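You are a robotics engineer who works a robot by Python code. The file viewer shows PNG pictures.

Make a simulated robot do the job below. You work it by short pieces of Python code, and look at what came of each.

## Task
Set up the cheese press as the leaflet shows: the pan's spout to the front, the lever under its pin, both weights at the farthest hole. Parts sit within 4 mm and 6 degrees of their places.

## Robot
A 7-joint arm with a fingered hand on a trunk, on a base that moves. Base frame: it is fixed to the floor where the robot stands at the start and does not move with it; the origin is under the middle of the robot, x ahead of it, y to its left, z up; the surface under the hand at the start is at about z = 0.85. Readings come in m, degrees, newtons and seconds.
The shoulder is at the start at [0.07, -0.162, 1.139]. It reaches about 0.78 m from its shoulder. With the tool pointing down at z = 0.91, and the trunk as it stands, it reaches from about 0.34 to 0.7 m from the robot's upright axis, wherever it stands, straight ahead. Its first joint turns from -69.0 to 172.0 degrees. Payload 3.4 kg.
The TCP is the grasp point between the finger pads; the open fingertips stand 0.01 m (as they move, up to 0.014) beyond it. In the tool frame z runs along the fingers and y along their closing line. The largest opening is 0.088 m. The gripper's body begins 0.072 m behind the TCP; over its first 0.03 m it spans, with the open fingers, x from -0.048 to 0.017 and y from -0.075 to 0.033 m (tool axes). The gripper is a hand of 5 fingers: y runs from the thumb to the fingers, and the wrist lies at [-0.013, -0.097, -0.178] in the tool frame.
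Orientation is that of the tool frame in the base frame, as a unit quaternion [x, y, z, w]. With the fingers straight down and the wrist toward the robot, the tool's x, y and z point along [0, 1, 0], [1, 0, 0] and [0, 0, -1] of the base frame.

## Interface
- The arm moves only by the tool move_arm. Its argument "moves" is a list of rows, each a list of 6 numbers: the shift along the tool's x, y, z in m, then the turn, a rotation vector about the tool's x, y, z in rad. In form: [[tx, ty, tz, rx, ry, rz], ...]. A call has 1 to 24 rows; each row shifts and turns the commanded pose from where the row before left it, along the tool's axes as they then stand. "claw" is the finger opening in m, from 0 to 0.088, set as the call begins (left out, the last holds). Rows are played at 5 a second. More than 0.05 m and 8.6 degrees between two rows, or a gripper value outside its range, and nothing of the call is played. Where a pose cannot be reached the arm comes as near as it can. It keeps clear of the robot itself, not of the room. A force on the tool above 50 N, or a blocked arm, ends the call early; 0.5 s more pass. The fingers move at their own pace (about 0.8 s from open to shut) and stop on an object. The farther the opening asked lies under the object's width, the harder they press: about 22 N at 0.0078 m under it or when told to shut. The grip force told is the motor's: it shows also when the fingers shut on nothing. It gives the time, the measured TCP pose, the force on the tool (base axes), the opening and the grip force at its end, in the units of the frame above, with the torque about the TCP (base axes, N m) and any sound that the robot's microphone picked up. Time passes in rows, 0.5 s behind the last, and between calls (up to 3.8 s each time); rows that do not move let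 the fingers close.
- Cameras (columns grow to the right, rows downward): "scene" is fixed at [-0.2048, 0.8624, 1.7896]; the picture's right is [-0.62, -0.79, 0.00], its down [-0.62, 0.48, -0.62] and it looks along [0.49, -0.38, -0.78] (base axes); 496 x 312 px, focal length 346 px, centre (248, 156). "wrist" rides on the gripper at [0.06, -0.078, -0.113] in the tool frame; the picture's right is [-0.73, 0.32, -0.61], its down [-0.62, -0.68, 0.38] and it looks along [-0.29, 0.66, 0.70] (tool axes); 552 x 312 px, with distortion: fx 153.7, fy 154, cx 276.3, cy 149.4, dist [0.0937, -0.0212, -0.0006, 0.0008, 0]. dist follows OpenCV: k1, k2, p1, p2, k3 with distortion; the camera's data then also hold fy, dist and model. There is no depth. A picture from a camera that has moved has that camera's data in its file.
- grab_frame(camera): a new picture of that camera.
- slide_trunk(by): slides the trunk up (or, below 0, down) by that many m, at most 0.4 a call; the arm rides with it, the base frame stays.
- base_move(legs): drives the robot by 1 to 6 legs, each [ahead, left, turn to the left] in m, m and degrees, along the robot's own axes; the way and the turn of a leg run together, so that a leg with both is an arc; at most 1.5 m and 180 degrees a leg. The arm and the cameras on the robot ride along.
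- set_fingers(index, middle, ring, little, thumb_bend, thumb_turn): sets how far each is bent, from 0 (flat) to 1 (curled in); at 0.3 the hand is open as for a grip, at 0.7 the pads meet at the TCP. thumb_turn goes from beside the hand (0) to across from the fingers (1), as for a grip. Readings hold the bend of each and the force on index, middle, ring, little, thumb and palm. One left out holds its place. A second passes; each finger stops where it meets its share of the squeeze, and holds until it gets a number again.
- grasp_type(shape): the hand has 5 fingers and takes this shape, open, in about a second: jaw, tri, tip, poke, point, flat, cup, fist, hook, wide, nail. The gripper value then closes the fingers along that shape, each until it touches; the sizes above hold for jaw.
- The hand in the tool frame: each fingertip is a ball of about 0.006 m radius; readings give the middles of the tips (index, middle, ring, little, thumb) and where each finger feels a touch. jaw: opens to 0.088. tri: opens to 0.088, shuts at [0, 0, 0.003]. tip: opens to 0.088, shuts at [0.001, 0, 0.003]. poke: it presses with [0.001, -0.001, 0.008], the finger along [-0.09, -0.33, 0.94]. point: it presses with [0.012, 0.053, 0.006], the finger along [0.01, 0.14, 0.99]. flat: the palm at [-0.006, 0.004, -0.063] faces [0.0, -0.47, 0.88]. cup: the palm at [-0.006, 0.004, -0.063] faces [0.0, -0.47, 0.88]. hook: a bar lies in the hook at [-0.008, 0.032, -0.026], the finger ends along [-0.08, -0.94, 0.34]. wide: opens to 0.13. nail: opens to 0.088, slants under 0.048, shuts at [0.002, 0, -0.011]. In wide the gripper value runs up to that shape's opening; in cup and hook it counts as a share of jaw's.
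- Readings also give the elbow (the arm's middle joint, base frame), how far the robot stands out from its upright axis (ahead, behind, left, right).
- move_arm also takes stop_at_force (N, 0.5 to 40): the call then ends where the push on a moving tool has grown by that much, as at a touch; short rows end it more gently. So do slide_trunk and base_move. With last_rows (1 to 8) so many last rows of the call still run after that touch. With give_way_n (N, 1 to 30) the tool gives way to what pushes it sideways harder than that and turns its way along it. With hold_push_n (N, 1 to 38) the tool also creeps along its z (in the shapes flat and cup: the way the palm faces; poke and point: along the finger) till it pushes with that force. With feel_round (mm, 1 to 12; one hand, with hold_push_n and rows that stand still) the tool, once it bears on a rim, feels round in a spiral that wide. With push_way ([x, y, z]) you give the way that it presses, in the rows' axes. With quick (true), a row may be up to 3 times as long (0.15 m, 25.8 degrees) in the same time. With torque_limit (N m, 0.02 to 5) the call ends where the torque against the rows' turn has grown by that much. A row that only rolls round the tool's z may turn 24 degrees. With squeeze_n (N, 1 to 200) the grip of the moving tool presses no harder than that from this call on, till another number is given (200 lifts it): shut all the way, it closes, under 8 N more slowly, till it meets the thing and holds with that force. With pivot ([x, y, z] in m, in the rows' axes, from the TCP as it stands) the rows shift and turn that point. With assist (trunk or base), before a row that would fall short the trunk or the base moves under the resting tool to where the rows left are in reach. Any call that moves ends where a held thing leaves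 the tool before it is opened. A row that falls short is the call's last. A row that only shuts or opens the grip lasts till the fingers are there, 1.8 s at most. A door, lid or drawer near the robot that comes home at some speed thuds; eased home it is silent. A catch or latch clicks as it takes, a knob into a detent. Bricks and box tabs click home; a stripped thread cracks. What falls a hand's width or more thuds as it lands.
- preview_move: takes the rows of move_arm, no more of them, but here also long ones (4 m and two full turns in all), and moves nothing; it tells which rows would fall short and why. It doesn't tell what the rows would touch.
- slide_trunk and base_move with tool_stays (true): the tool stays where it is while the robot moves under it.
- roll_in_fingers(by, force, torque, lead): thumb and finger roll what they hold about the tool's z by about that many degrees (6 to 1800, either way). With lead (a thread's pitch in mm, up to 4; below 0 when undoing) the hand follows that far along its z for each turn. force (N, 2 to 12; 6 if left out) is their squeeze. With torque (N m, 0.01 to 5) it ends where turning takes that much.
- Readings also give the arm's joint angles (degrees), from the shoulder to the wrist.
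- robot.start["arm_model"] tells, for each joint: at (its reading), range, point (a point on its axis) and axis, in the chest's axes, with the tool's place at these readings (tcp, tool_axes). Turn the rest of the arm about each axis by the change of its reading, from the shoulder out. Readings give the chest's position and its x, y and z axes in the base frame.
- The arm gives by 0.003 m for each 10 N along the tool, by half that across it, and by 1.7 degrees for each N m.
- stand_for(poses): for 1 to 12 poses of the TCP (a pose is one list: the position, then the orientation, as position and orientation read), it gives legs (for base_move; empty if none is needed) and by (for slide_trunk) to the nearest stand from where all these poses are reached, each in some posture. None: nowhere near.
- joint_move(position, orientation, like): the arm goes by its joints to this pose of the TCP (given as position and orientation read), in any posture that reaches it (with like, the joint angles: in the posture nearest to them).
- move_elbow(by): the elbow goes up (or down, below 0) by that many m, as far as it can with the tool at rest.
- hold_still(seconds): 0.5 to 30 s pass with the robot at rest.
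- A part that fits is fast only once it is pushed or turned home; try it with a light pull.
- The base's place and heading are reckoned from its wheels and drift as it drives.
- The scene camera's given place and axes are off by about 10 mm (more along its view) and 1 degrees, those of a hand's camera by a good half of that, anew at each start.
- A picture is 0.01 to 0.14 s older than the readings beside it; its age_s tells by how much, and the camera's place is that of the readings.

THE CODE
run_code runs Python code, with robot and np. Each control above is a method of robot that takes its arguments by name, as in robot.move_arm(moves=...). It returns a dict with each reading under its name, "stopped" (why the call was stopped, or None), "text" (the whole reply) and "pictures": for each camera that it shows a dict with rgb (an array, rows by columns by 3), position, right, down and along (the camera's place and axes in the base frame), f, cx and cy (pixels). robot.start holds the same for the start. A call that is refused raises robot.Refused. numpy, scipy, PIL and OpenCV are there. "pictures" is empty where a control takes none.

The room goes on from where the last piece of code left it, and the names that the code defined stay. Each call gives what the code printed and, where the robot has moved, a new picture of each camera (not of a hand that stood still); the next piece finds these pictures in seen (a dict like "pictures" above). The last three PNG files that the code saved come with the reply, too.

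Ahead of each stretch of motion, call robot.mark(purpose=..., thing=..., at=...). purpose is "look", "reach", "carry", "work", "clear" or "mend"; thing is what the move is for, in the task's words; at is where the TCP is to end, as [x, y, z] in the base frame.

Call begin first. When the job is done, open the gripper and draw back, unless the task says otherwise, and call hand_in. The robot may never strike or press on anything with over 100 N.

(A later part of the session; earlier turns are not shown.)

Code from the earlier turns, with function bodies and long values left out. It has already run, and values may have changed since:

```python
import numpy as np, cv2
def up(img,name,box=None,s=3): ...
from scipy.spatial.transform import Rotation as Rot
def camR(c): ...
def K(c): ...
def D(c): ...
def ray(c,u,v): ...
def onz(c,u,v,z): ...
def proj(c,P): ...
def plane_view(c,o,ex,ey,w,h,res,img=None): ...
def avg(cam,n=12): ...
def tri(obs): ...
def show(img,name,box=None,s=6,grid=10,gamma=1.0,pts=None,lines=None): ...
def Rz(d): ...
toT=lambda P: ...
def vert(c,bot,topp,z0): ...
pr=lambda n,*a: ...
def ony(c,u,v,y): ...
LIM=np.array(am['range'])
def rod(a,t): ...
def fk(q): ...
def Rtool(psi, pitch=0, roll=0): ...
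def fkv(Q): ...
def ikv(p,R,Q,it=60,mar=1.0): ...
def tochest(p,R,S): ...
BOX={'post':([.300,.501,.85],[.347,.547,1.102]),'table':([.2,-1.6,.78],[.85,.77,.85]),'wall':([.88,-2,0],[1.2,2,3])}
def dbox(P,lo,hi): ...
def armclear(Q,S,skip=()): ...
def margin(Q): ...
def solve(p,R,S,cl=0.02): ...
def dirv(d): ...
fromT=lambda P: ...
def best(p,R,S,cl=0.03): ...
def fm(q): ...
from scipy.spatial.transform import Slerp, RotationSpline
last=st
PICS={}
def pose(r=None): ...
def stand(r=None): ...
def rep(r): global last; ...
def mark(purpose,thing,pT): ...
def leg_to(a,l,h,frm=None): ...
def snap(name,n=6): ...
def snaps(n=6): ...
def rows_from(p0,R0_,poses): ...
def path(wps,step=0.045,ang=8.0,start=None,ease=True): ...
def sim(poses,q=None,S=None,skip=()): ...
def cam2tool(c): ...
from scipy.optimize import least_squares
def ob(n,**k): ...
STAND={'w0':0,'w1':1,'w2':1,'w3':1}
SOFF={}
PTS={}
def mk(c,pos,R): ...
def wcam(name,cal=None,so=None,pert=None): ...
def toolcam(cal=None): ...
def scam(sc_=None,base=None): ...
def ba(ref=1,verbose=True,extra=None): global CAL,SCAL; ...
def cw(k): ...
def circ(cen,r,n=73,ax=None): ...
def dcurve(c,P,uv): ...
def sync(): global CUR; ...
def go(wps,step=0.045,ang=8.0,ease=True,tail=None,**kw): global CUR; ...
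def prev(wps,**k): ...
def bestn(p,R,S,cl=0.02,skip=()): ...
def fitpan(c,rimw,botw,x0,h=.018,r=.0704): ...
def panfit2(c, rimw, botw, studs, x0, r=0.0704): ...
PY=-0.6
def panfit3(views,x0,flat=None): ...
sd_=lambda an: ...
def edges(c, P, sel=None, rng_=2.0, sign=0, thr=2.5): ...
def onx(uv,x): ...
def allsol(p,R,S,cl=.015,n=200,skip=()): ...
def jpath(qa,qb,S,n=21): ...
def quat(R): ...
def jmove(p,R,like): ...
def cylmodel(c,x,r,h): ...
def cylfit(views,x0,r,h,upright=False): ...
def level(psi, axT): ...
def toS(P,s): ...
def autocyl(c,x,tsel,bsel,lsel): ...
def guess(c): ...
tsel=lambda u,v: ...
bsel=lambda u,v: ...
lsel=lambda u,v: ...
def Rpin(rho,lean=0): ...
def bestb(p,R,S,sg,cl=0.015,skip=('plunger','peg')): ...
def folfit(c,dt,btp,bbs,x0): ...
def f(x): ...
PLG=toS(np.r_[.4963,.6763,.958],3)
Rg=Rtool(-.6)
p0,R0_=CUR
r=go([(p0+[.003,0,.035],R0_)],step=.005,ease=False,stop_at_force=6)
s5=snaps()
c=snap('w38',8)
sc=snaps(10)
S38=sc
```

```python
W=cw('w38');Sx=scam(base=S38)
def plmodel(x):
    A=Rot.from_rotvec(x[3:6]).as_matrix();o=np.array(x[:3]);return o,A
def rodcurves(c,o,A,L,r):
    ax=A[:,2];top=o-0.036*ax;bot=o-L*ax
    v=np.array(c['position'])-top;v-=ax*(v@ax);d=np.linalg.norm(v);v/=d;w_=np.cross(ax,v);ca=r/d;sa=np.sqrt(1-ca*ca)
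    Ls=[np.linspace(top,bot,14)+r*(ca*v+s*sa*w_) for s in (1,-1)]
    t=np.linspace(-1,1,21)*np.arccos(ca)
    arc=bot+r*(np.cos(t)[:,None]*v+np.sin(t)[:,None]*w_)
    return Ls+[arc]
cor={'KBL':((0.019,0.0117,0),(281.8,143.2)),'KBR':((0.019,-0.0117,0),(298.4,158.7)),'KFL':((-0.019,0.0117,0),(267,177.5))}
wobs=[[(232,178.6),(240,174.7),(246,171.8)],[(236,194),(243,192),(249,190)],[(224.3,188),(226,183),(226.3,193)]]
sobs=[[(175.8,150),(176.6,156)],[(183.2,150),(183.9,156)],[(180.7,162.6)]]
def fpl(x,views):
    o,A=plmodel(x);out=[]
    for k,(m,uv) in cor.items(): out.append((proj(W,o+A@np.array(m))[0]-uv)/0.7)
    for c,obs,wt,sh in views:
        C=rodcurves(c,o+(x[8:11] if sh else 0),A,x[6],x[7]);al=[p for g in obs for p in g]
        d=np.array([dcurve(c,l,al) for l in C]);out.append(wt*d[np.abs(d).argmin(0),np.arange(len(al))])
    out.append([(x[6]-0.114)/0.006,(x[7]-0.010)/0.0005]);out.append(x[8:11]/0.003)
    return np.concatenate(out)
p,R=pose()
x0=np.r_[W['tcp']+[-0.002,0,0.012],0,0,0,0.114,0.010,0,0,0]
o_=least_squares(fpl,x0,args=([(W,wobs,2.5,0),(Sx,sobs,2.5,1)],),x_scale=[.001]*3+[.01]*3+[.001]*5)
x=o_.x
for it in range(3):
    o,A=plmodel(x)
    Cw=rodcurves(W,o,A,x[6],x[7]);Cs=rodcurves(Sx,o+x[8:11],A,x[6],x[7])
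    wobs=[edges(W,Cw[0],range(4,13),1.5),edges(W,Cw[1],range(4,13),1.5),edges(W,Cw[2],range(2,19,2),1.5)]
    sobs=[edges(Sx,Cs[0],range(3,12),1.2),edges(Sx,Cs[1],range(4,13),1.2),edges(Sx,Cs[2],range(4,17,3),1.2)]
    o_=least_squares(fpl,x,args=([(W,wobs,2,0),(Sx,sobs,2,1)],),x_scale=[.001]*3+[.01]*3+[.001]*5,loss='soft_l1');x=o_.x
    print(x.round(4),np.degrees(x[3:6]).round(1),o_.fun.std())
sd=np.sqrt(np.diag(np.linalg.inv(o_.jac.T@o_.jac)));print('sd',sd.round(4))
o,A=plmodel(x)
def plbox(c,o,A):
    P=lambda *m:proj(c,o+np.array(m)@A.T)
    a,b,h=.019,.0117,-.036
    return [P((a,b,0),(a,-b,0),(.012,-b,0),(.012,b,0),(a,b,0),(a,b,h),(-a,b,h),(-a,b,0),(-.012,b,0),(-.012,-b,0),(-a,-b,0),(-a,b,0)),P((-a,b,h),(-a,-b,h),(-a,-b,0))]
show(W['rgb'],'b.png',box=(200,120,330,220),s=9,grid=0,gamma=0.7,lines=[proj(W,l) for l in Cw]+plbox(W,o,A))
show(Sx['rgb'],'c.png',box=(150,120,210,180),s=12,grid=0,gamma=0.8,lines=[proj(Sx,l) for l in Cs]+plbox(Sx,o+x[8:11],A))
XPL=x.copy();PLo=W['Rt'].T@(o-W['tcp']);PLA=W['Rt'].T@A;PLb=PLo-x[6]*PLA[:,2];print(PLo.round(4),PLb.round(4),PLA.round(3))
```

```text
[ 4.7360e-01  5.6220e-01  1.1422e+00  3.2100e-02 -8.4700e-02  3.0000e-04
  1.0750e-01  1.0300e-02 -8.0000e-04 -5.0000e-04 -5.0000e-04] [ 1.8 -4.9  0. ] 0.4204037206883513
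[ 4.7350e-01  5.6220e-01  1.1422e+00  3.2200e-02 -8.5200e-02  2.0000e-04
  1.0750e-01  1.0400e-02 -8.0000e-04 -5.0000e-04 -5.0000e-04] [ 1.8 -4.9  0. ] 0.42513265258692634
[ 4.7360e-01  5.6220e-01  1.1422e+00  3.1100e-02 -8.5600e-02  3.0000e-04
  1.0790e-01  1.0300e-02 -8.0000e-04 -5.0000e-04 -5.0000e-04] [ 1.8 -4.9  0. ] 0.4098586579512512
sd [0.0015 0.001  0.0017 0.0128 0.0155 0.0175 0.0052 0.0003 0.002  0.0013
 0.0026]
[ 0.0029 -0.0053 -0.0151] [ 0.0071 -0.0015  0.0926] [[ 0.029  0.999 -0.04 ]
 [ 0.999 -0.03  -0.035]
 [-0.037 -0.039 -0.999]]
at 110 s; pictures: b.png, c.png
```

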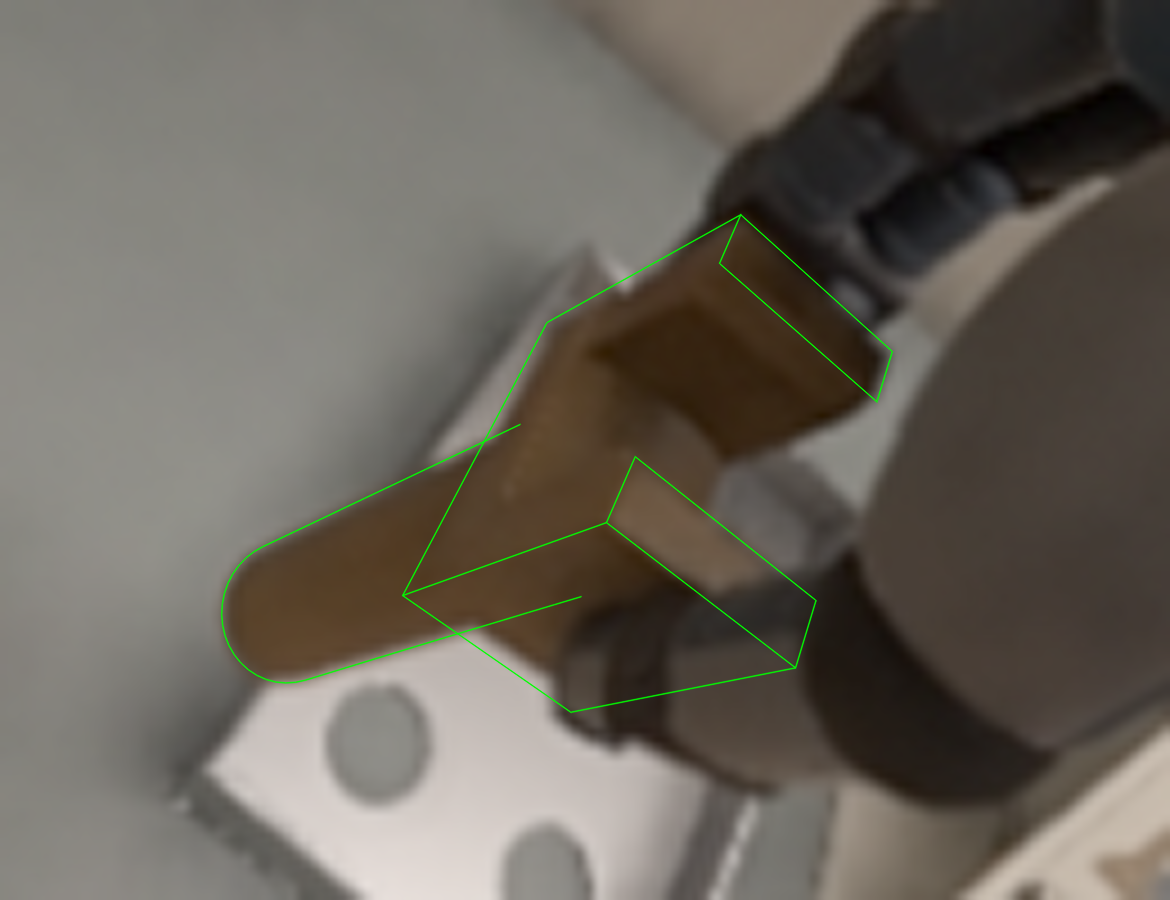

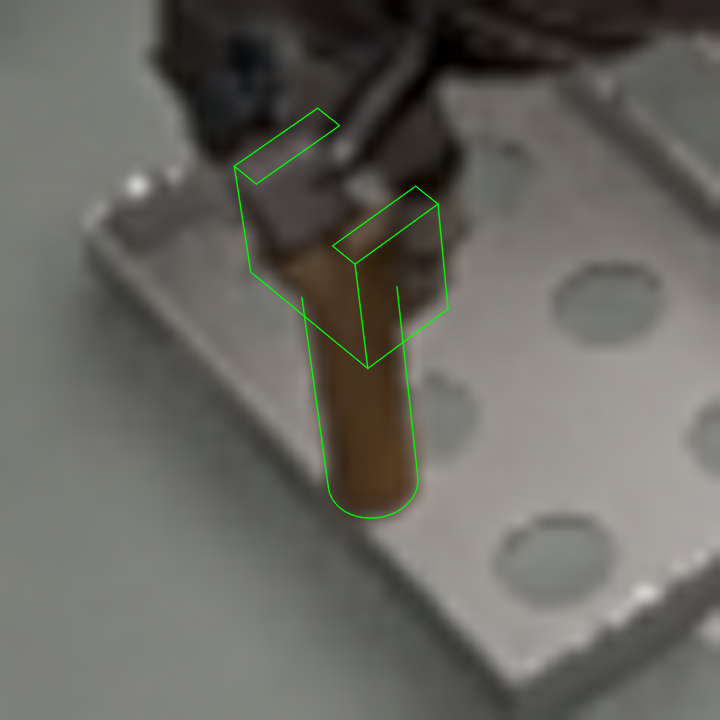

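```python
RK=Rz(PY)@PLA.T
Lp=0.111;PLb=PLo-Lp*PLA[:,2]+np.array([-.0005,.001,0])
SOCK=np.array([0.312,0.4122,1.005])
pH=toS(SOCK+[0,0,0.014],3)-RK@PLb;print(pH)
sync();print(CUR[0])
wps=[((0.425,0.455,1.135),RK),((0.365,0.413,1.130),RK),(pH,RK)]
prev(wps)
q=sim(path(wps,start=CUR)[1]+[(pH-[0,0,0.02],RK),(pH-[0,0,0.05],RK)])
print(BOX.keys())
```

```text
[0.31210885 0.4112134  1.11481936]
[0.47603026 0.56111279 1.12732928]
sim n 7 err 0.0000 clear 0.097 margin 10 [ 16.  67. -25. 109.  46. -61.  34.]
every row is in reach

sim n 9 err 0.0000 clear 0.054 margin 10 [ 13.  63. -28. 104.  41. -56.  34.]
dict_keys(['post', 'table', 'wall', 'leaf0', 'leaf1', 'leaf2', 'leaf3', 'leaf4', 'leaf5', 'leaf6', 'leaf7', 'pole', 'plunger', 'peg'])
at 110 s; pictures: scene, wrist
```

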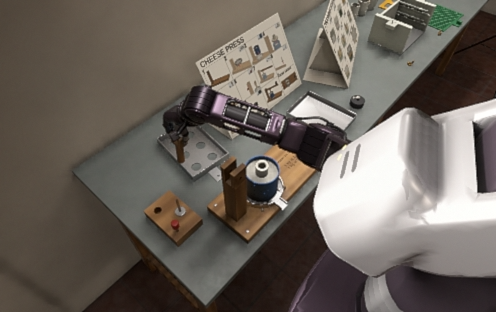

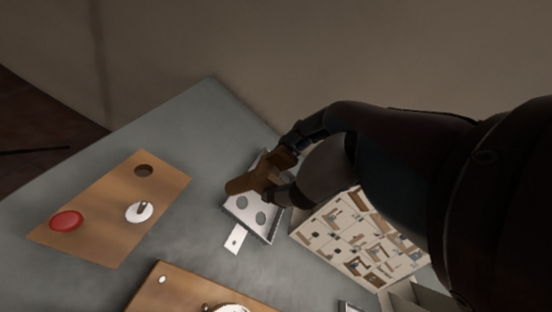

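```python
BOX.pop('plunger')
mark('carry','plunger',pH-[0,0,0.047])
go(wps,step=0.035)
c=snap('w39',8);STAND['w39']=3;S39=snaps(10)
W=cw('w39');Sx=scam(base=S39)
o=W['tcp']+W['Rt']@PLo;A=W['Rt']@PLA
print(W['tcp'],W['tcp']+W['Rt']@PLb)
show(c['rgb'],'a.png',s=2,grid=20)
show(c['rgb'],'b.png',box=(180,140,300,240),s=9,grid=10,gamma=0.8,lines=[proj(W,circ(SOCK,0.0113))])
u,v=proj(Sx,SOCK)[0].astype(int)
show(S39['rgb'],'c.png',box=(u-35,v-45,u+35,v+25),s=14,grid=10,gamma=0.8)
```

```text
t 112.2 stop None p [0.3089 0.4127 1.1138] psi -2.8 z [-0.027 -0.037 -0.999] F [-0.4 -0.4  0.3] T [0.   0.01 0.01] w 0.0273 gf 22.2
   q [14.9, 68.7, -25.8, 111.4, 44.7, -60.4, 37.3] S [-0.151  0.753 -0.113  1.426] ff [9.4, 11.4, 0.0, 0.0, 20.9, 0.0]
    ['touch: [[0.0081, 0.0169, 0.0026], [-0.006, 0.0173, 0.0035], -, -, [0.0004, -0.0206, 0.0022]]', "joints allow a turn about the tool's z of: [30.0, -90.0]"]
   err mm [-3.2  1.5 -1. ] deg 0.8
[0.31265881 0.40997476 1.11474291] [0.30970534 0.41336976 1.01890978]
at 112 s; pictures: scene, wrist, a.png, b.png, c.png
```

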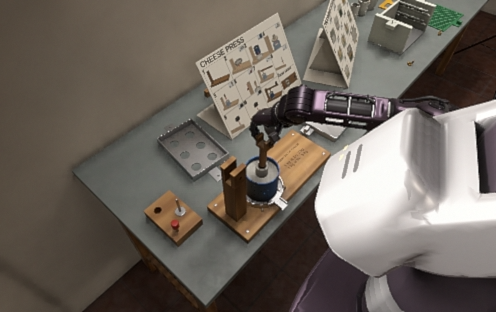

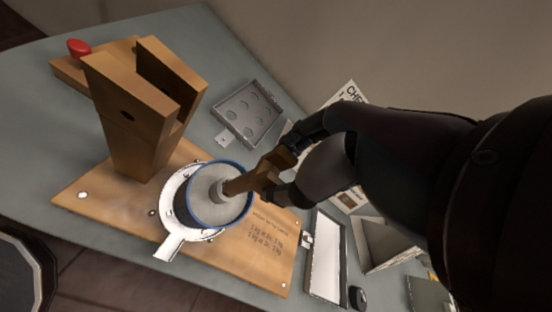

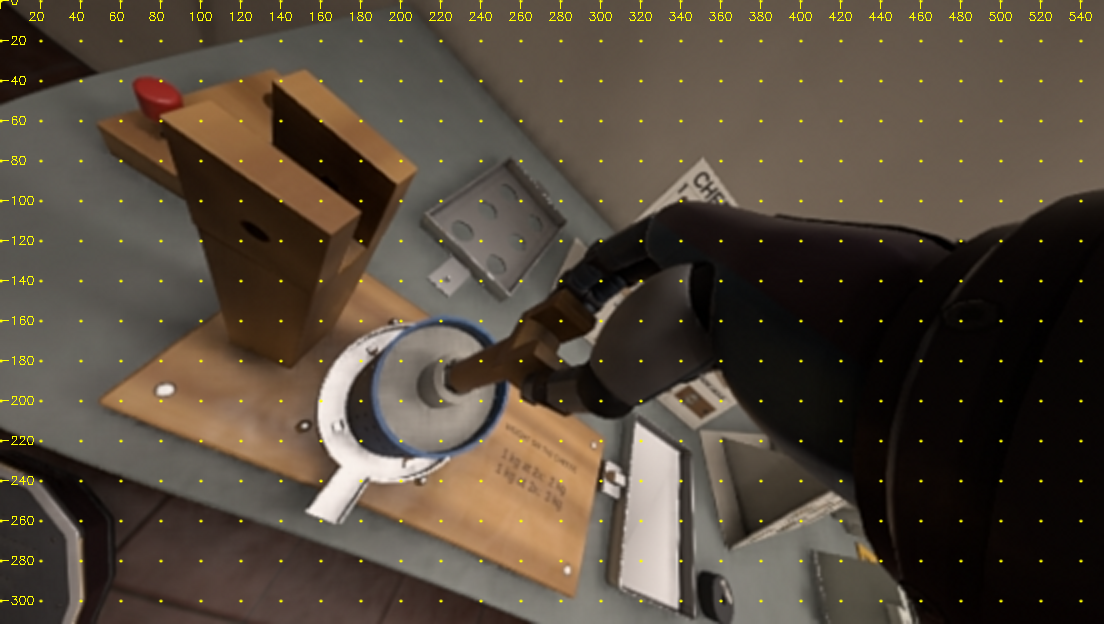

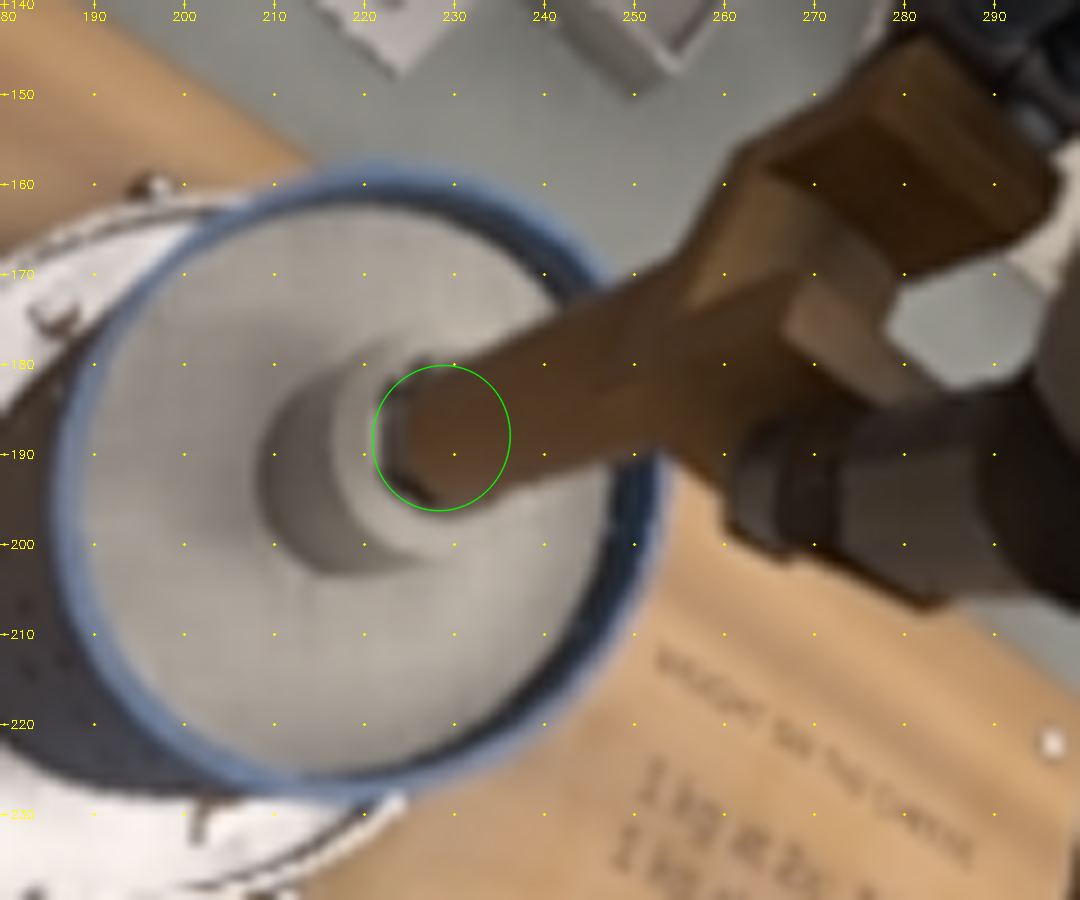

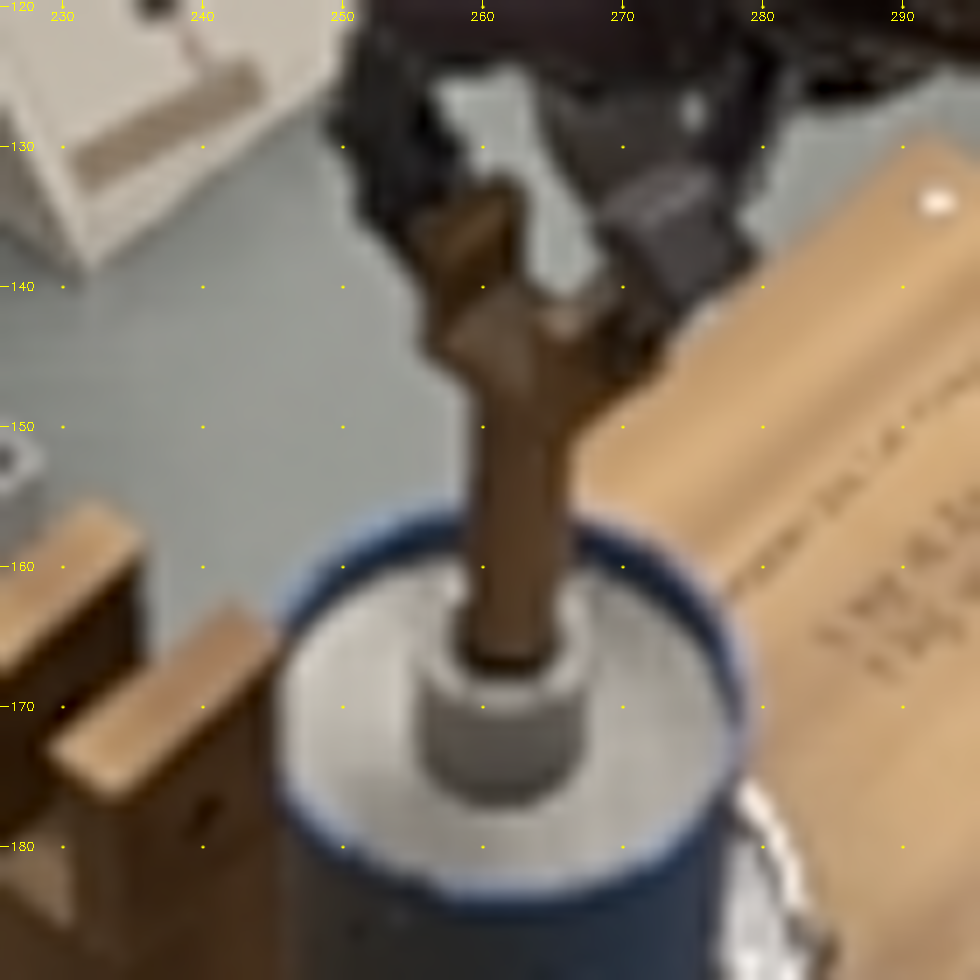

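```python
def fitc(c,cen,rs,obs):
    f=lambda y:np.concatenate([dcurve(c,circ([y[0],y[1],cen[2]],r),o) for r,o in zip(rs,obs)])
    o=least_squares(f,cen[:2],x_scale=.001);return np.r_[o.x,cen[2]],o.fun.std()
sw=[[(221.7,188),(223,183),(226.5,179.5),(223.5,192.5),(228,196)],[(216.3,188),(218,182.5),(223,177.5),(218.5,195),(222,199),(228,201.5)]]
ss=[[(257.8,165),(259,167.3),(261.7,168.2),(264.5,167),(265.4,165)],[(255.3,166),(257,169.3),(261.5,170.6),(266,169),(267.6,165.5)]]
for ro in (.017,.0175,.018,.0185):
    print(ro,fitc(W,SOCK,(.0113,ro),sw),fitc(Sx,SOCK,(.0113,ro),ss))
cW=fitc(W,SOCK,(.0113,.018),sw)[0];cS=fitc(Sx,SOCK,(.0113,.018),ss)[0]
cor={'KBL':((0.019,0.0117,0),(281.7,142.8)),'KBR':((0.019,-0.0117,0),(298,158.5)),'KFL':((-0.019,0.0117,0),(266.4,176.7))}
def fpl2(x,views):
    f=fpl(x,views);f[-3:]=(x[8:11]-(cS-cW))/0.0005;return f
x=np.r_[o,Rot.from_matrix(A).as_rotvec(),0.111,0.0103,cS-cW]
wobs=[[(232,179),(240,174.7),(246,171.5)],[(236,193.7),(243,191.7),(249,190)],[(224.6,187.5)]]
sobs=[[(259,152),(259,160)],[(266,152),(265.5,160)],[(262,166.3)]]
for it in range(4):
    o_=least_squares(fpl2,x,args=([(W,wobs,2,0),(Sx,sobs,2,1)],),x_scale=[.001]*3+[.01]*3+[.001]*5,loss='soft_l1');x=o_.x
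    o,A=plmodel(x)
    print(x.round(4),np.degrees(x[3:6]).round(1),o_.fun.std().round(2),'bottom-sock',((o-x[6]*A[:,2]-cW)*1000).round(1))
    Cw=rodcurves(W,o,A,x[6],x[7]);Cs=rodcurves(Sx,o+x[8:11],A,x[6],x[7])
    wobs=[edges(W,Cw[0],range(4,11),1.2),edges(W,Cw[1],range(4,11),1.2),[(224.6,187.5)]]
    sobs=[edges(Sx,Cs[0],range(2,10),1.0),edges(Sx,Cs[1],range(2,10),1.0),[(262,166.3)]]
show(W['rgb'],'b.png',box=(200,135,300,215),s=11,grid=0,gamma=0.7,lines=[proj(W,l) for l in Cw+[circ(cW,.0113),circ(cW,.018)]])
show(Sx['rgb'],'c.png',box=(240,125,285,180),s=16,grid=0,gamma=0.7,lines=[proj(Sx,l) for l in Cs+[circ(cS,.0113),circ(cS,.018)]]+plbox(Sx,o+x[8:11],A))
show(W['rgb'],'a.png',box=(210,172,245,205),s=24,grid=5,gamma=0.6)
```

```text
0.017 (array([0.31233619, 0.41212948, 1.005     ]), np.float64(0.5933534249758758)) (array([0.31144815, 0.41365811, 1.005     ]), np.float64(0.35769521989521386))
0.0175 (array([0.31260481, 0.41189374, 1.005     ]), np.float64(0.46271018303906286)) (array([0.31166982, 0.41341726, 1.005     ]), np.float64(0.28932710175864645))
0.018 (array([0.31288544, 0.41165358, 1.005     ]), np.float64(0.38667852707714173)) (array([0.31191573, 0.41312831, 1.005     ]), np.float64(0.2353596775676906))
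0.0185 (array([0.31317396, 0.41142444, 1.005     ]), np.float64(0.396058037954945)) (array([0.31215204, 0.41287181, 1.005     ]), np.float64(0.20522425482691015))
[ 3.0920e-01  4.1350e-01  1.1286e+00 -8.5000e-03 -1.4400e-02 -2.3800e-02
  1.1150e-01  1.0200e-02 -1.0000e-03  1.5000e-03 -0.0000e+00] [-0.5 -0.8 -1.4] 0.45 bottom-sock [-2.1  0.9 12.2]
[ 3.0950e-01  4.1310e-01  1.1281e+00 -1.2100e-02 -1.3800e-02 -2.3900e-02
  1.1170e-01  1.0700e-02 -1.0000e-03  1.5000e-03 -0.0000e+00] [-0.7 -0.8 -1.4] 0.57 bottom-sock [-1.8  0.1 11.4]
[ 3.0940e-01  4.1310e-01  1.1282e+00 -1.1800e-02 -1.5100e-02 -2.4100e-02
  1.1150e-01  1.0700e-02 -9.0000e-04  1.5000e-03 -0.0000e+00] [-0.7 -0.9 -1.4] 0.64 bottom-sock [-1.8  0.2 11.7]
[ 3.0940e-01  4.1320e-01  1.1283e+00 -1.2200e-02 -1.4900e-02 -2.4000e-02
  1.1140e-01  1.0800e-02 -1.0000e-03  1.5000e-03 -0.0000e+00] [-0.7 -0.9 -1.4] 0.52 bottom-sock [-1.9  0.2 11.9]
at 112 s; pictures: b.png, c.png, a.png
```

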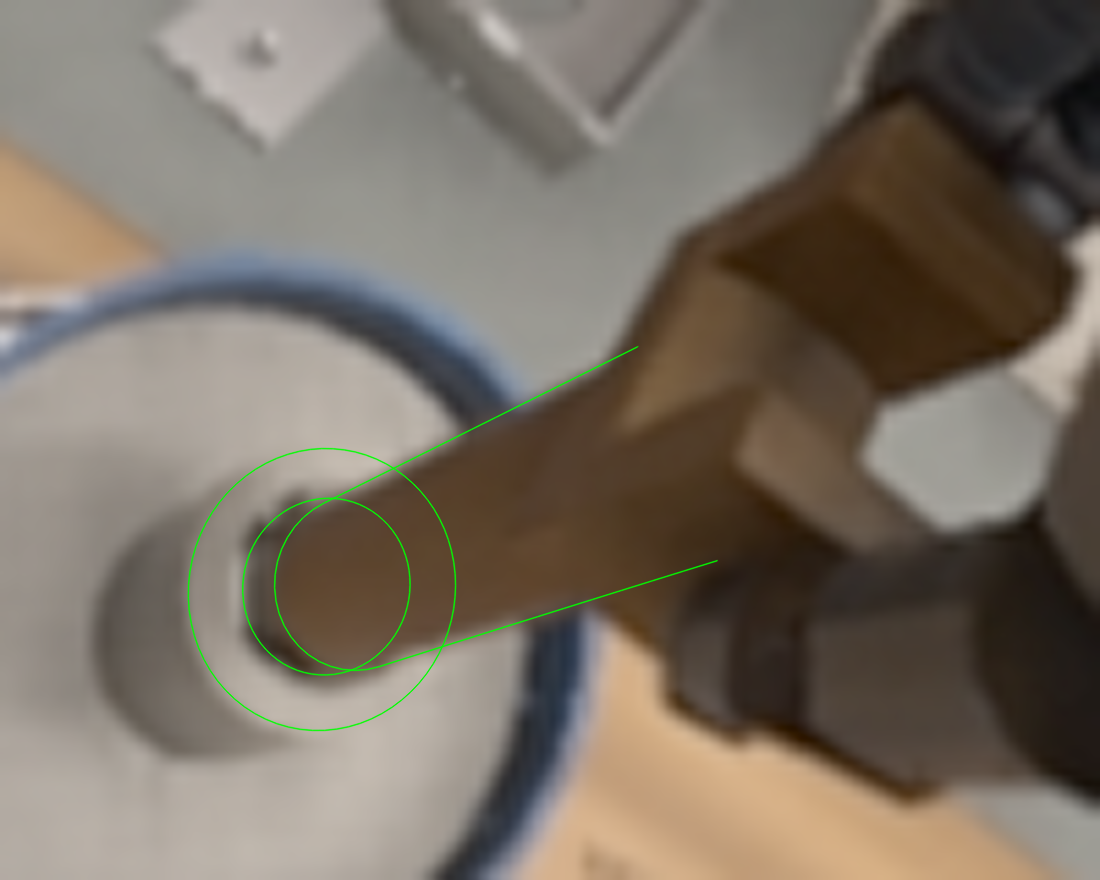

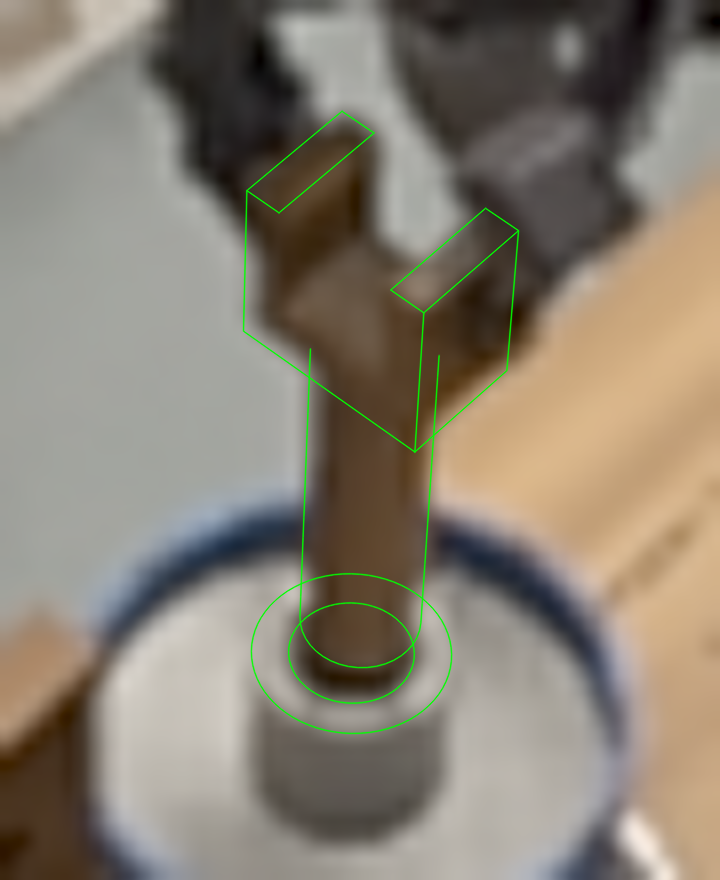

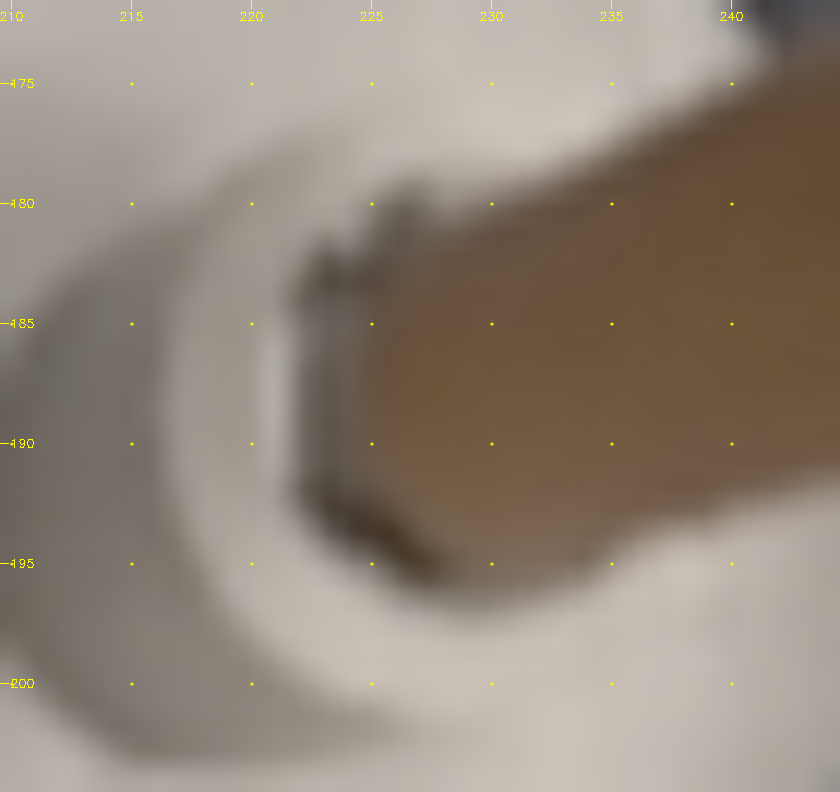

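```python
PLo=W['Rt'].T@(o-W['tcp']);PLA=W['Rt'].T@A;Lp=x[6];PLb=PLo-Lp*PLA[:,2]
def nudge(dp,rv=(0,0,0),piv=(0,0,0)):
    # new commanded pose: tool-frame point piv shifts by dp (table axes), turn rv (deg, table axes)
    p,R=CUR;R2=Rot.from_rotvec(np.radians(rv)).as_matrix()@R;piv=np.array(piv,float)
    return (p+R@piv+np.array(dp)-R2@piv,R2)
t1=nudge([0.0018,-0.0002,-0.010],(0.5,0.7,0.8),PLb)
go([t1],step=0.005,ease=False,stop_at_force=3)
c=snap('w40',8);STAND['w40']=3;S40=snaps(10)
W2=cw('w40');print('bottom-sock',((W2['tcp']+W2['Rt']@PLb-cW)*1000).round(1),np.degrees(Rot.from_matrix(W2['Rt']@PLA).as_rotvec()).round(1))
show(W2['rgb'],'a.png',box=(210,168,250,208),s=20,grid=5,gamma=0.6)
show(S40['rgb'],'c.png',box=(245,145,280,180),s=22,grid=5,gamma=0.7)
```

```text
t 113.4 stop None p [0.3118 0.4102 1.1041] psi -1.9 z [-0.04  -0.027 -0.999] F [-0.2  0.2 -0.3] T [0.02 0.01 0.  ] w 0.0272 gf 22.2
   q [15.8, 67.3, -26.7, 108.2, 46.0, -59.0, 34.2] S [-0.151  0.753 -0.113  1.426] ff [10.6, 10.9, 0.0, 0.0, 21.8, 0.0]
    ['touch: [[0.0087, 0.0177, 0.004], [-0.0079, 0.0157, 0.0034], -, -, [0.0012, -0.0209, 0.0019]]', "joints allow a turn about the tool's z of: [30.0, -90.0]"]
   err mm [-3.4 -0.  -0.7] deg 0.7
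bottom-sock [ 0.2 -1.5  1.2] [-0.2 -0.1 -0.7]
at 113 s; pictures: scene, wrist, a.png, c.png
```

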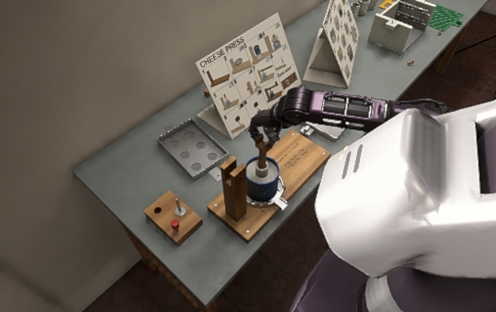

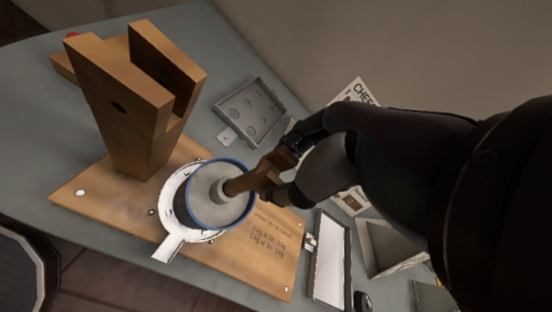

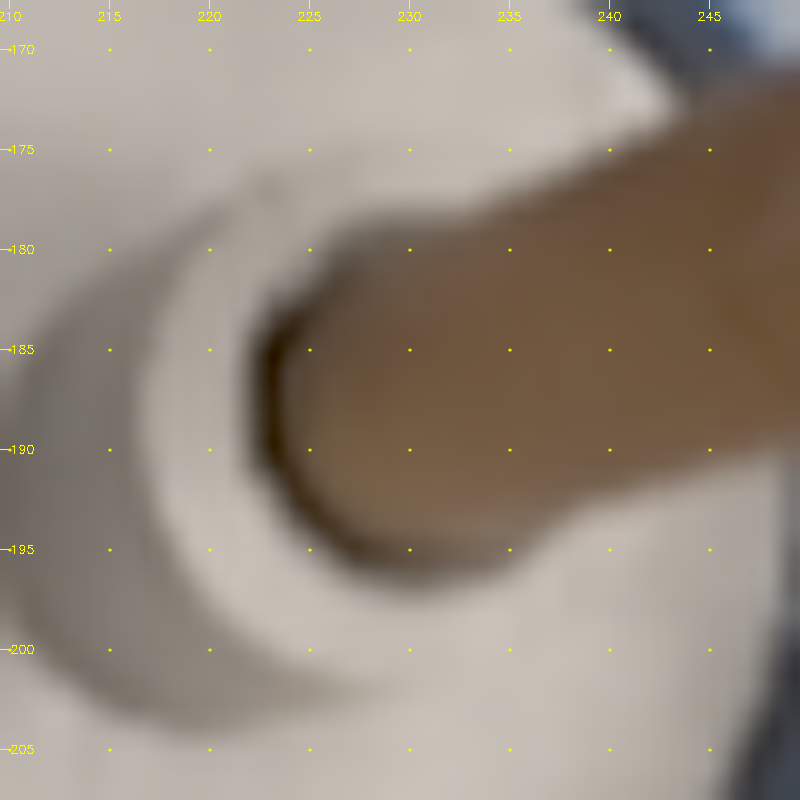

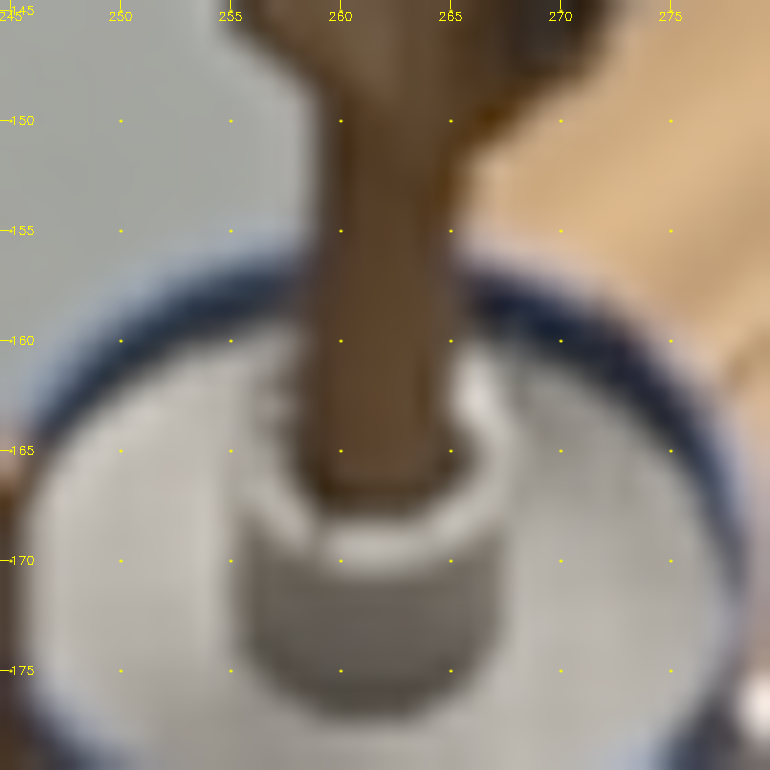

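```python
t1=nudge([-0.0002,0.0008,-0.004]);t2=nudge([-0.0002,0.001,-0.042])
go([t1,t2],step=0.005,ease=False,stop_at_force=3)
c=snap('w41',8);STAND['w41']=3;S41=snaps(10)
W2=cw('w41');print('bottom-sock',((W2['tcp']+W2['Rt']@PLb-cW)*1000).round(1),np.degrees(Rot.from_matrix(W2['Rt']@PLA).as_rotvec()).round(1))
show(W2['rgb'],'a.png',box=(190,130,320,230),s=8,grid=10,gamma=0.6)
show(S41['rgb'],'c.png',box=(225,130,290,190),s=14,grid=10,gamma=0.7)
```

```text
t 115.3 stop stopped in row 7: the force on the tool changed by as much as was asked; the commanded pose now lies on the row's line, as far along as the tool got p [0.3124 0.41   1.0777] psi -1.9 z [-0.04  -0.027 -0.999] F [-0.3  0.4  0.7] T [0.03 0.01 0.04] w 0.028 gf 21.9
   q [14.0, 65.0, -27.8, 105.5, 43.0, -56.2, 33.9] S [-0.151  0.753 -0.113  1.426] ff [9.7, 12.5, 0.0, 0.1, 22.2, 0.1]
    ['touch: [[0.0079, 0.0167, 0.0029], [-0.0077, 0.0162, 0.003], -, -, [-0.0012, -0.0218, 0.0022]]', "joints allow a turn about the tool's z of: [30.0, -90.0]", "stopped in row 7: the force on the tool changed by as much as was asked; the commanded pose now lies on the row's line, as far along as the tool got"]
   err mm [-2.5 -1.2 14.9] deg 0.7
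bottom-sock [  0.1  -0.4 -26.3] [-0.2 -0.1 -0.7]
at 115 s; pictures: scene, wrist, a.png, c.png
```

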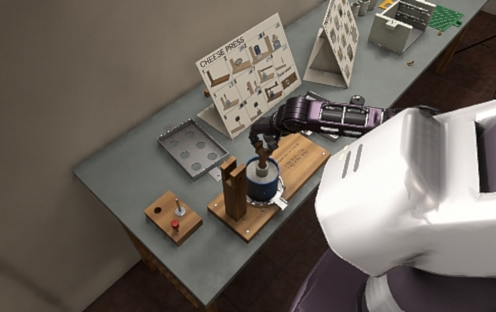

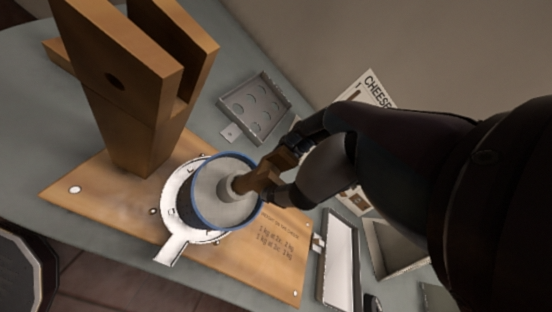

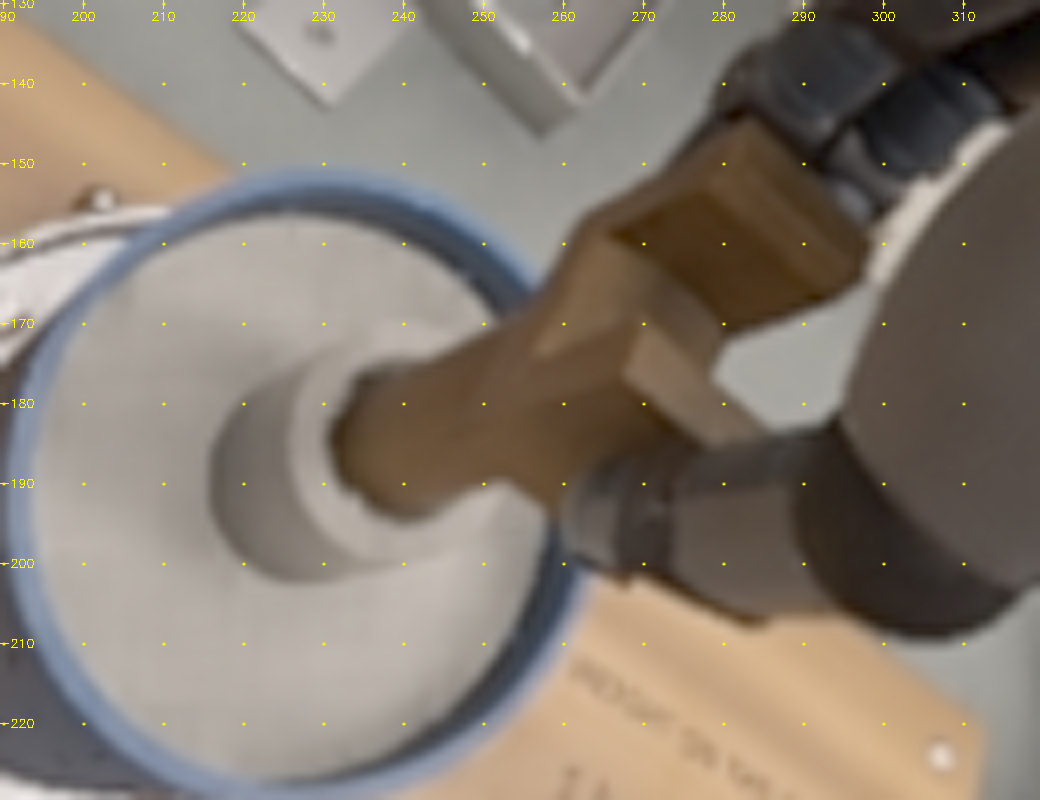

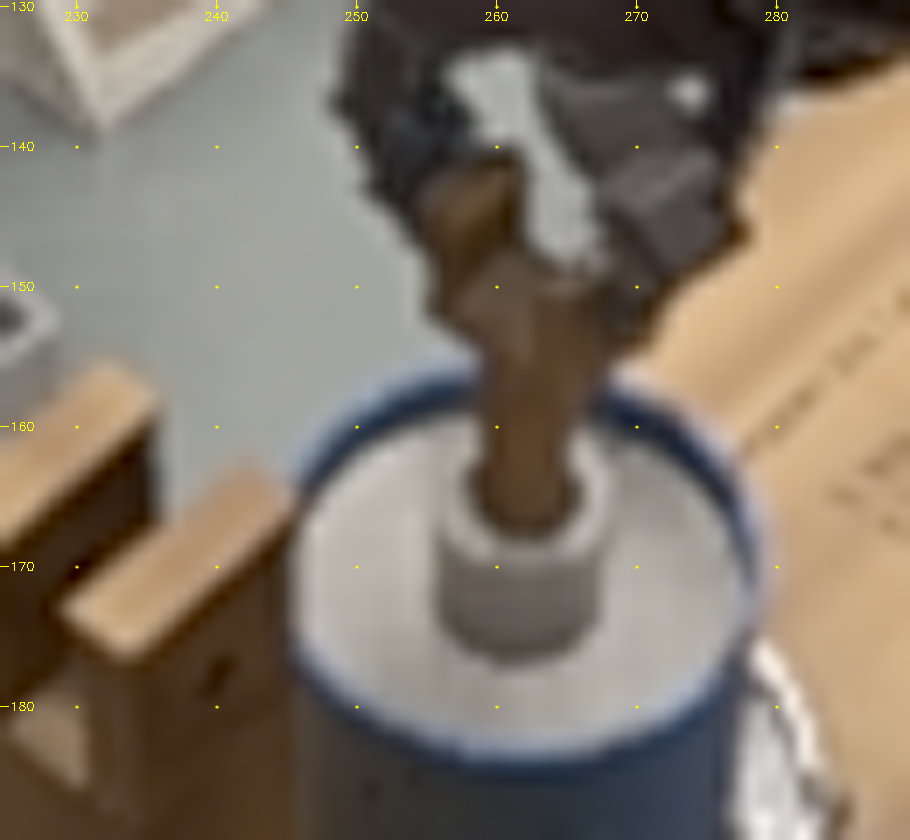

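```python
print(BOX['post'],BOX['peg'])
BOX['plunger']=BOX['post'].__class__ 
BOX.pop('plunger')
S=stand();HOLE=np.array([0.2907,0.5252,1.0833]);KN=np.array([0.4008,0.6828,0.932])
pk=toS(KN-[0,0,.008],3);ph=toS(HOLE-dirv(PY)*0.075,3);pe=toS(HOLE-dirv(PY)*0.012,3)
for psi in (-30,0,30,60):
  Rk=Rtool(psi,0)
  st=pose();w1=[(st[0]+[0,0,.045],st[1]),(np.array([.39,.52,1.15]),Rtool(psi*.4,5)),(pk+[0,-.01,.12],Rk),(pk+[0,0,.05],Rk),(pk,Rk)]
  print('psi',psi);q1=sim(path(w1,start=st)[1])
  for rho in (0,45,90,135):
    Rp=Rpin(rho);Rm=Slerp([0,1],Rot.from_matrix([Rk,Rp]))(.5).as_matrix()
    w2=[(pk+[0,0,.09],Rk),(np.array([.29,.64,1.07]),Rm),(ph+[-.01,.02,0],Rp),(ph,Rp),(pe,Rp)]
    print('   rho',rho,end=' ');sim(path(w2,start=(pk,Rk))[1],q=q1)
```

```text
([0.286, 0.503, 0.85], [0.336, 0.551, 1.114]) ([0.438, 0.626, 0.85], [0.448, 0.636, 0.954])
psi -30
sim n 13 err 0.0000 clear 0.067 margin 2 [  58.   12. -106.   60.   28.  -63.  111.]
   rho 0 sim n 17 err 0.1133 clear 0.034 margin 2 [  -8.   31.  -32.   78. -134.  -74.  159.]
   rho 45 sim n 19 err 0.0646 clear 0.051 margin 2 [  10.   54.  -68.   84. -124.  -73.  118.]
   rho 90 sim n 23 err 0.1718 clear 0.056 margin 2 [  24.   68.  -84.  101. -115.  -48.   76.]
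   rho 135 sim n 26 err 0.0562 clear 0.051 margin 2 [ 22.  73. -75. 119. -55. -27. -16.]
psi 0
sim n 13 err 0.0000 clear 0.045 margin 2 [ 31.  15. -51.  67.   6. -51.  49.]
   rho 0 sim n 17 err 0.0000 clear 0.046 margin 2 [  -8.   31.  -32.   78. -134.  -74.  159.]
   rho 45 sim n 18 err 0.0000 clear 0.046 margin 4 [   6.   53.  -62.   84. -127.  -71.  120.]
   rho 90 sim n 20 err 0.0000 clear 0.046 margin 11 [  19.   68.  -78.  101. -117.  -46.   77.]
   rho 135 sim n 24 err 0.0000 clear 0.046 margin 4 [ 40.  73. -97. 119. -58. -32.  -9.]
psi 30
sim n 13 err 0.0000 clear 0.007 margin 13 [ 34.  19. -52.  62.  37. -39.   2.]
   rho 0 sim n 17 err 0.0000 clear -0.051 margin 12 [-10.  -6.  25.  78. -23.  65.  25.]
   rho 45 sim n 17 err 0.0000 clear 0.007 margin 14 [-13.   6.  21.  84. -40.  64.   4.]
   rho 90 sim n 18 err 0.0000 clear 0.011 margin 19 [  -6.   62.  -43.  101. -137.  -35.   90.]
   rho 135 sim n 21 err 0.0000 clear 0.011 margin 10 [ 22.  73. -76. 119. -55. -27. -15.]
psi 60
sim n 13 err 0.0000 clear -0.017 margin 18 [ 40.  16. -49.  45.  74. -46. -57.]
   rho 0 sim n 18 err 0.0000 clear -0.007 margin 13 [-13.  17.  -8.  78.  20.  64.  -5.]
   rho 45 sim n 17 err 0.0000 clear -0.008 margin 23 [-16.  27.  -6.  84.  -1.  55. -23.]
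   rho 90 sim n 17 err 0.0000 clear -0.008 margin 19 [-22.  36.  -2. 101. -32.  31. -29.]
   rho 135 sim n 19 err 0.0000 clear -0.007 margin 9 [  8.  71. -59. 119. -50. -23. -23.]
at 115 s; pictures: none, as the robot has not moved
```

```python
def simv(poses,q=None,S=None,skip=()):
    q=np.array(last['joint angles'] if q is None else q,float)[None];S=stand() if S is None else S
    for p,R in poses:
        q,e=ikv(*tochest(p,R,S),q,it=15,mar=2);print('  ',p.round(3),q[0].round(),'e %.3f cl %.3f m %.0f'%(e[0],armclear(q,S,skip)[0],margin(q)[0]))
    return q[0]
st=pose()
for psi in (10,):
  Rk=Rtool(psi,0)
  w1=[(st[0]+[0,0,.04],st[1]),(np.array([.385,.49,1.14]),Rtool(psi*.4,12)),(np.array([.405,.62,1.10]),Rtool(psi,10)),(pk+[0,0,.06],Rk),(pk,Rk)]
  q1=simv(path(w1,start=st)[1])
  Rp=Rpin(90);Rm=Slerp([0,1],Rot.from_matrix([Rk,Rp]))(.5).as_matrix()
  w2=[(pk+[0,0,.09],Rk),(np.array([.29,.64,1.07]),Rm),(ph+[-.01,.02,0],Rp),(ph,Rp),(pe,Rp)]
  print();simv(path(w2,start=(pk,Rk))[1],q=q1)
print(LIM)
```

```text
[0.312 0.41  1.102] [ 16.  67. -27. 108.  46. -59.  34.] e 0.000 cl 0.087 m 22
   [0.328 0.422 1.13 ] [ 17.  67. -25. 110.  46. -58.  34.] e 0.000 cl 0.104 m 23
   [0.36  0.452 1.137] [ 22.  60. -27. 109.  41. -59.  33.] e 0.000 cl 0.096 m 22
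   [0.385 0.489 1.14 ] [ 25.  54. -29. 108.  34. -58.  33.] e 0.000 cl 0.081 m 23
   [0.395 0.532 1.134] [ 29.  47. -32. 108.  31. -62.  33.] e 0.000 cl 0.072 m 19
   [0.401 0.574 1.122] [ 31.  41. -36. 106.  26. -64.  34.] e 0.000 cl 0.061 m 17
   [0.405 0.615 1.103] [ 32.  35. -39. 103.  22. -64.  34.] e 0.000 cl 0.054 m 17
   [0.403 0.648 1.073] [ 32.  29. -42.  98.  19. -65.  35.] e 0.000 cl 0.057 m 16
   [0.4   0.671 1.036] [ 32.  25. -45.  92.  17. -64.  35.] e 0.000 cl 0.063 m 17
   [0.397 0.684 0.993] [ 31.  21. -47.  83.  16. -60.  34.] e 0.000 cl 0.048 m 21
   [0.397 0.685 0.949] [ 30.  18. -48.  73.  14. -52.  34.] e 0.000 cl 0.036 m 29
   [0.397 0.685 0.924] [ 30.  16. -48.  67.  13. -46.  34.] e 0.000 cl 0.034 m 35

   [0.397 0.685 0.948] [ 30.  18. -48.  73.  14. -51.  34.] e 0.000 cl 0.036 m 30
   [0.397 0.685 0.99 ] [ 32.  20. -47.  82.  16. -60.  34.] e 0.000 cl 0.047 m 21
   [0.397 0.685 1.021] [ 32.  22. -47.  89.  15. -64.  34.] e 0.000 cl 0.062 m 17
   [0.39  0.682 1.033] [ 31.  24. -49.  95.  11. -65.  33.] e 0.000 cl 0.072 m 16
   [0.377 0.678 1.043] [ 29.  27. -51. 101.   5. -64.  32.] e 0.000 cl 0.082 m 17
   [0.361 0.672 1.051] [ 27.  31. -53. 107.  -0. -64.  31.] e 0.000 cl 0.079 m 17
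   [0.343 0.665 1.058] [ 24.  34. -55. 113.  -7. -62.  30.] e 0.000 cl 0.075 m 19
   [0.324 0.657 1.063] [ 20.  38. -57. 118. -14. -60.  29.] e 0.000 cl 0.073 m 21
   [0.306 0.649 1.067] [ 17.  42. -58. 121. -22. -57.  29.] e 0.000 cl 0.074 m 23
   [0.291 0.64  1.07 ] [ 13.  45. -59. 123. -31. -54.  29.] e 0.000 cl 0.079 m 21
   [0.277 0.632 1.073] [ 10.  48. -60. 124. -40. -50.  30.] e 0.000 cl 0.085 m 20
   [0.261 0.624 1.075] [  6.  52. -60. 125. -50. -46.  32.] e 0.000 cl 0.090 m 19
   [0.246 0.616 1.078] [  2.  55. -60. 124. -62. -43.  37.] e 0.000 cl 0.084 m 20
   [0.231 0.605 1.08 ] [ -1.  58. -60. 123. -76. -41.  43.] e 0.000 cl 0.087 m 21
   [0.218 0.593 1.081] [ -4.  61. -60. 121. -89. -41.  50.] e 0.000 cl 0.099 m 23
   [0.209 0.578 1.083] [  -4.   65.  -62.  118. -102.  -43.   57.] e 0.000 cl 0.119 m 26
   [0.203 0.56  1.083] [  -4.   68.  -64.  114. -113.  -46.   64.] e 0.000 cl 0.144 m 30
   [0.21  0.53  1.083] [  -2.   71.  -65.  108. -121.  -49.   72.] e 0.000 cl 0.137 m 32
   [0.252 0.528 1.083] [   4.   68.  -63.  104. -122.  -44.   78.] e 0.000 cl 0.095 m 37
   [0.275 0.527 1.083] [   8.   66.  -63.  101. -123.  -42.   81.] e 0.000 cl 0.072 m 39
[[ -66.  170.]
 [ -23.  147.]
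 [-147.  147.]
 [   2.  144.]
 [-164.  164.]
 [ -81.   81.]
 [-172.  172.]]
at 115 s; pictures: none, as the robot has not moved
```

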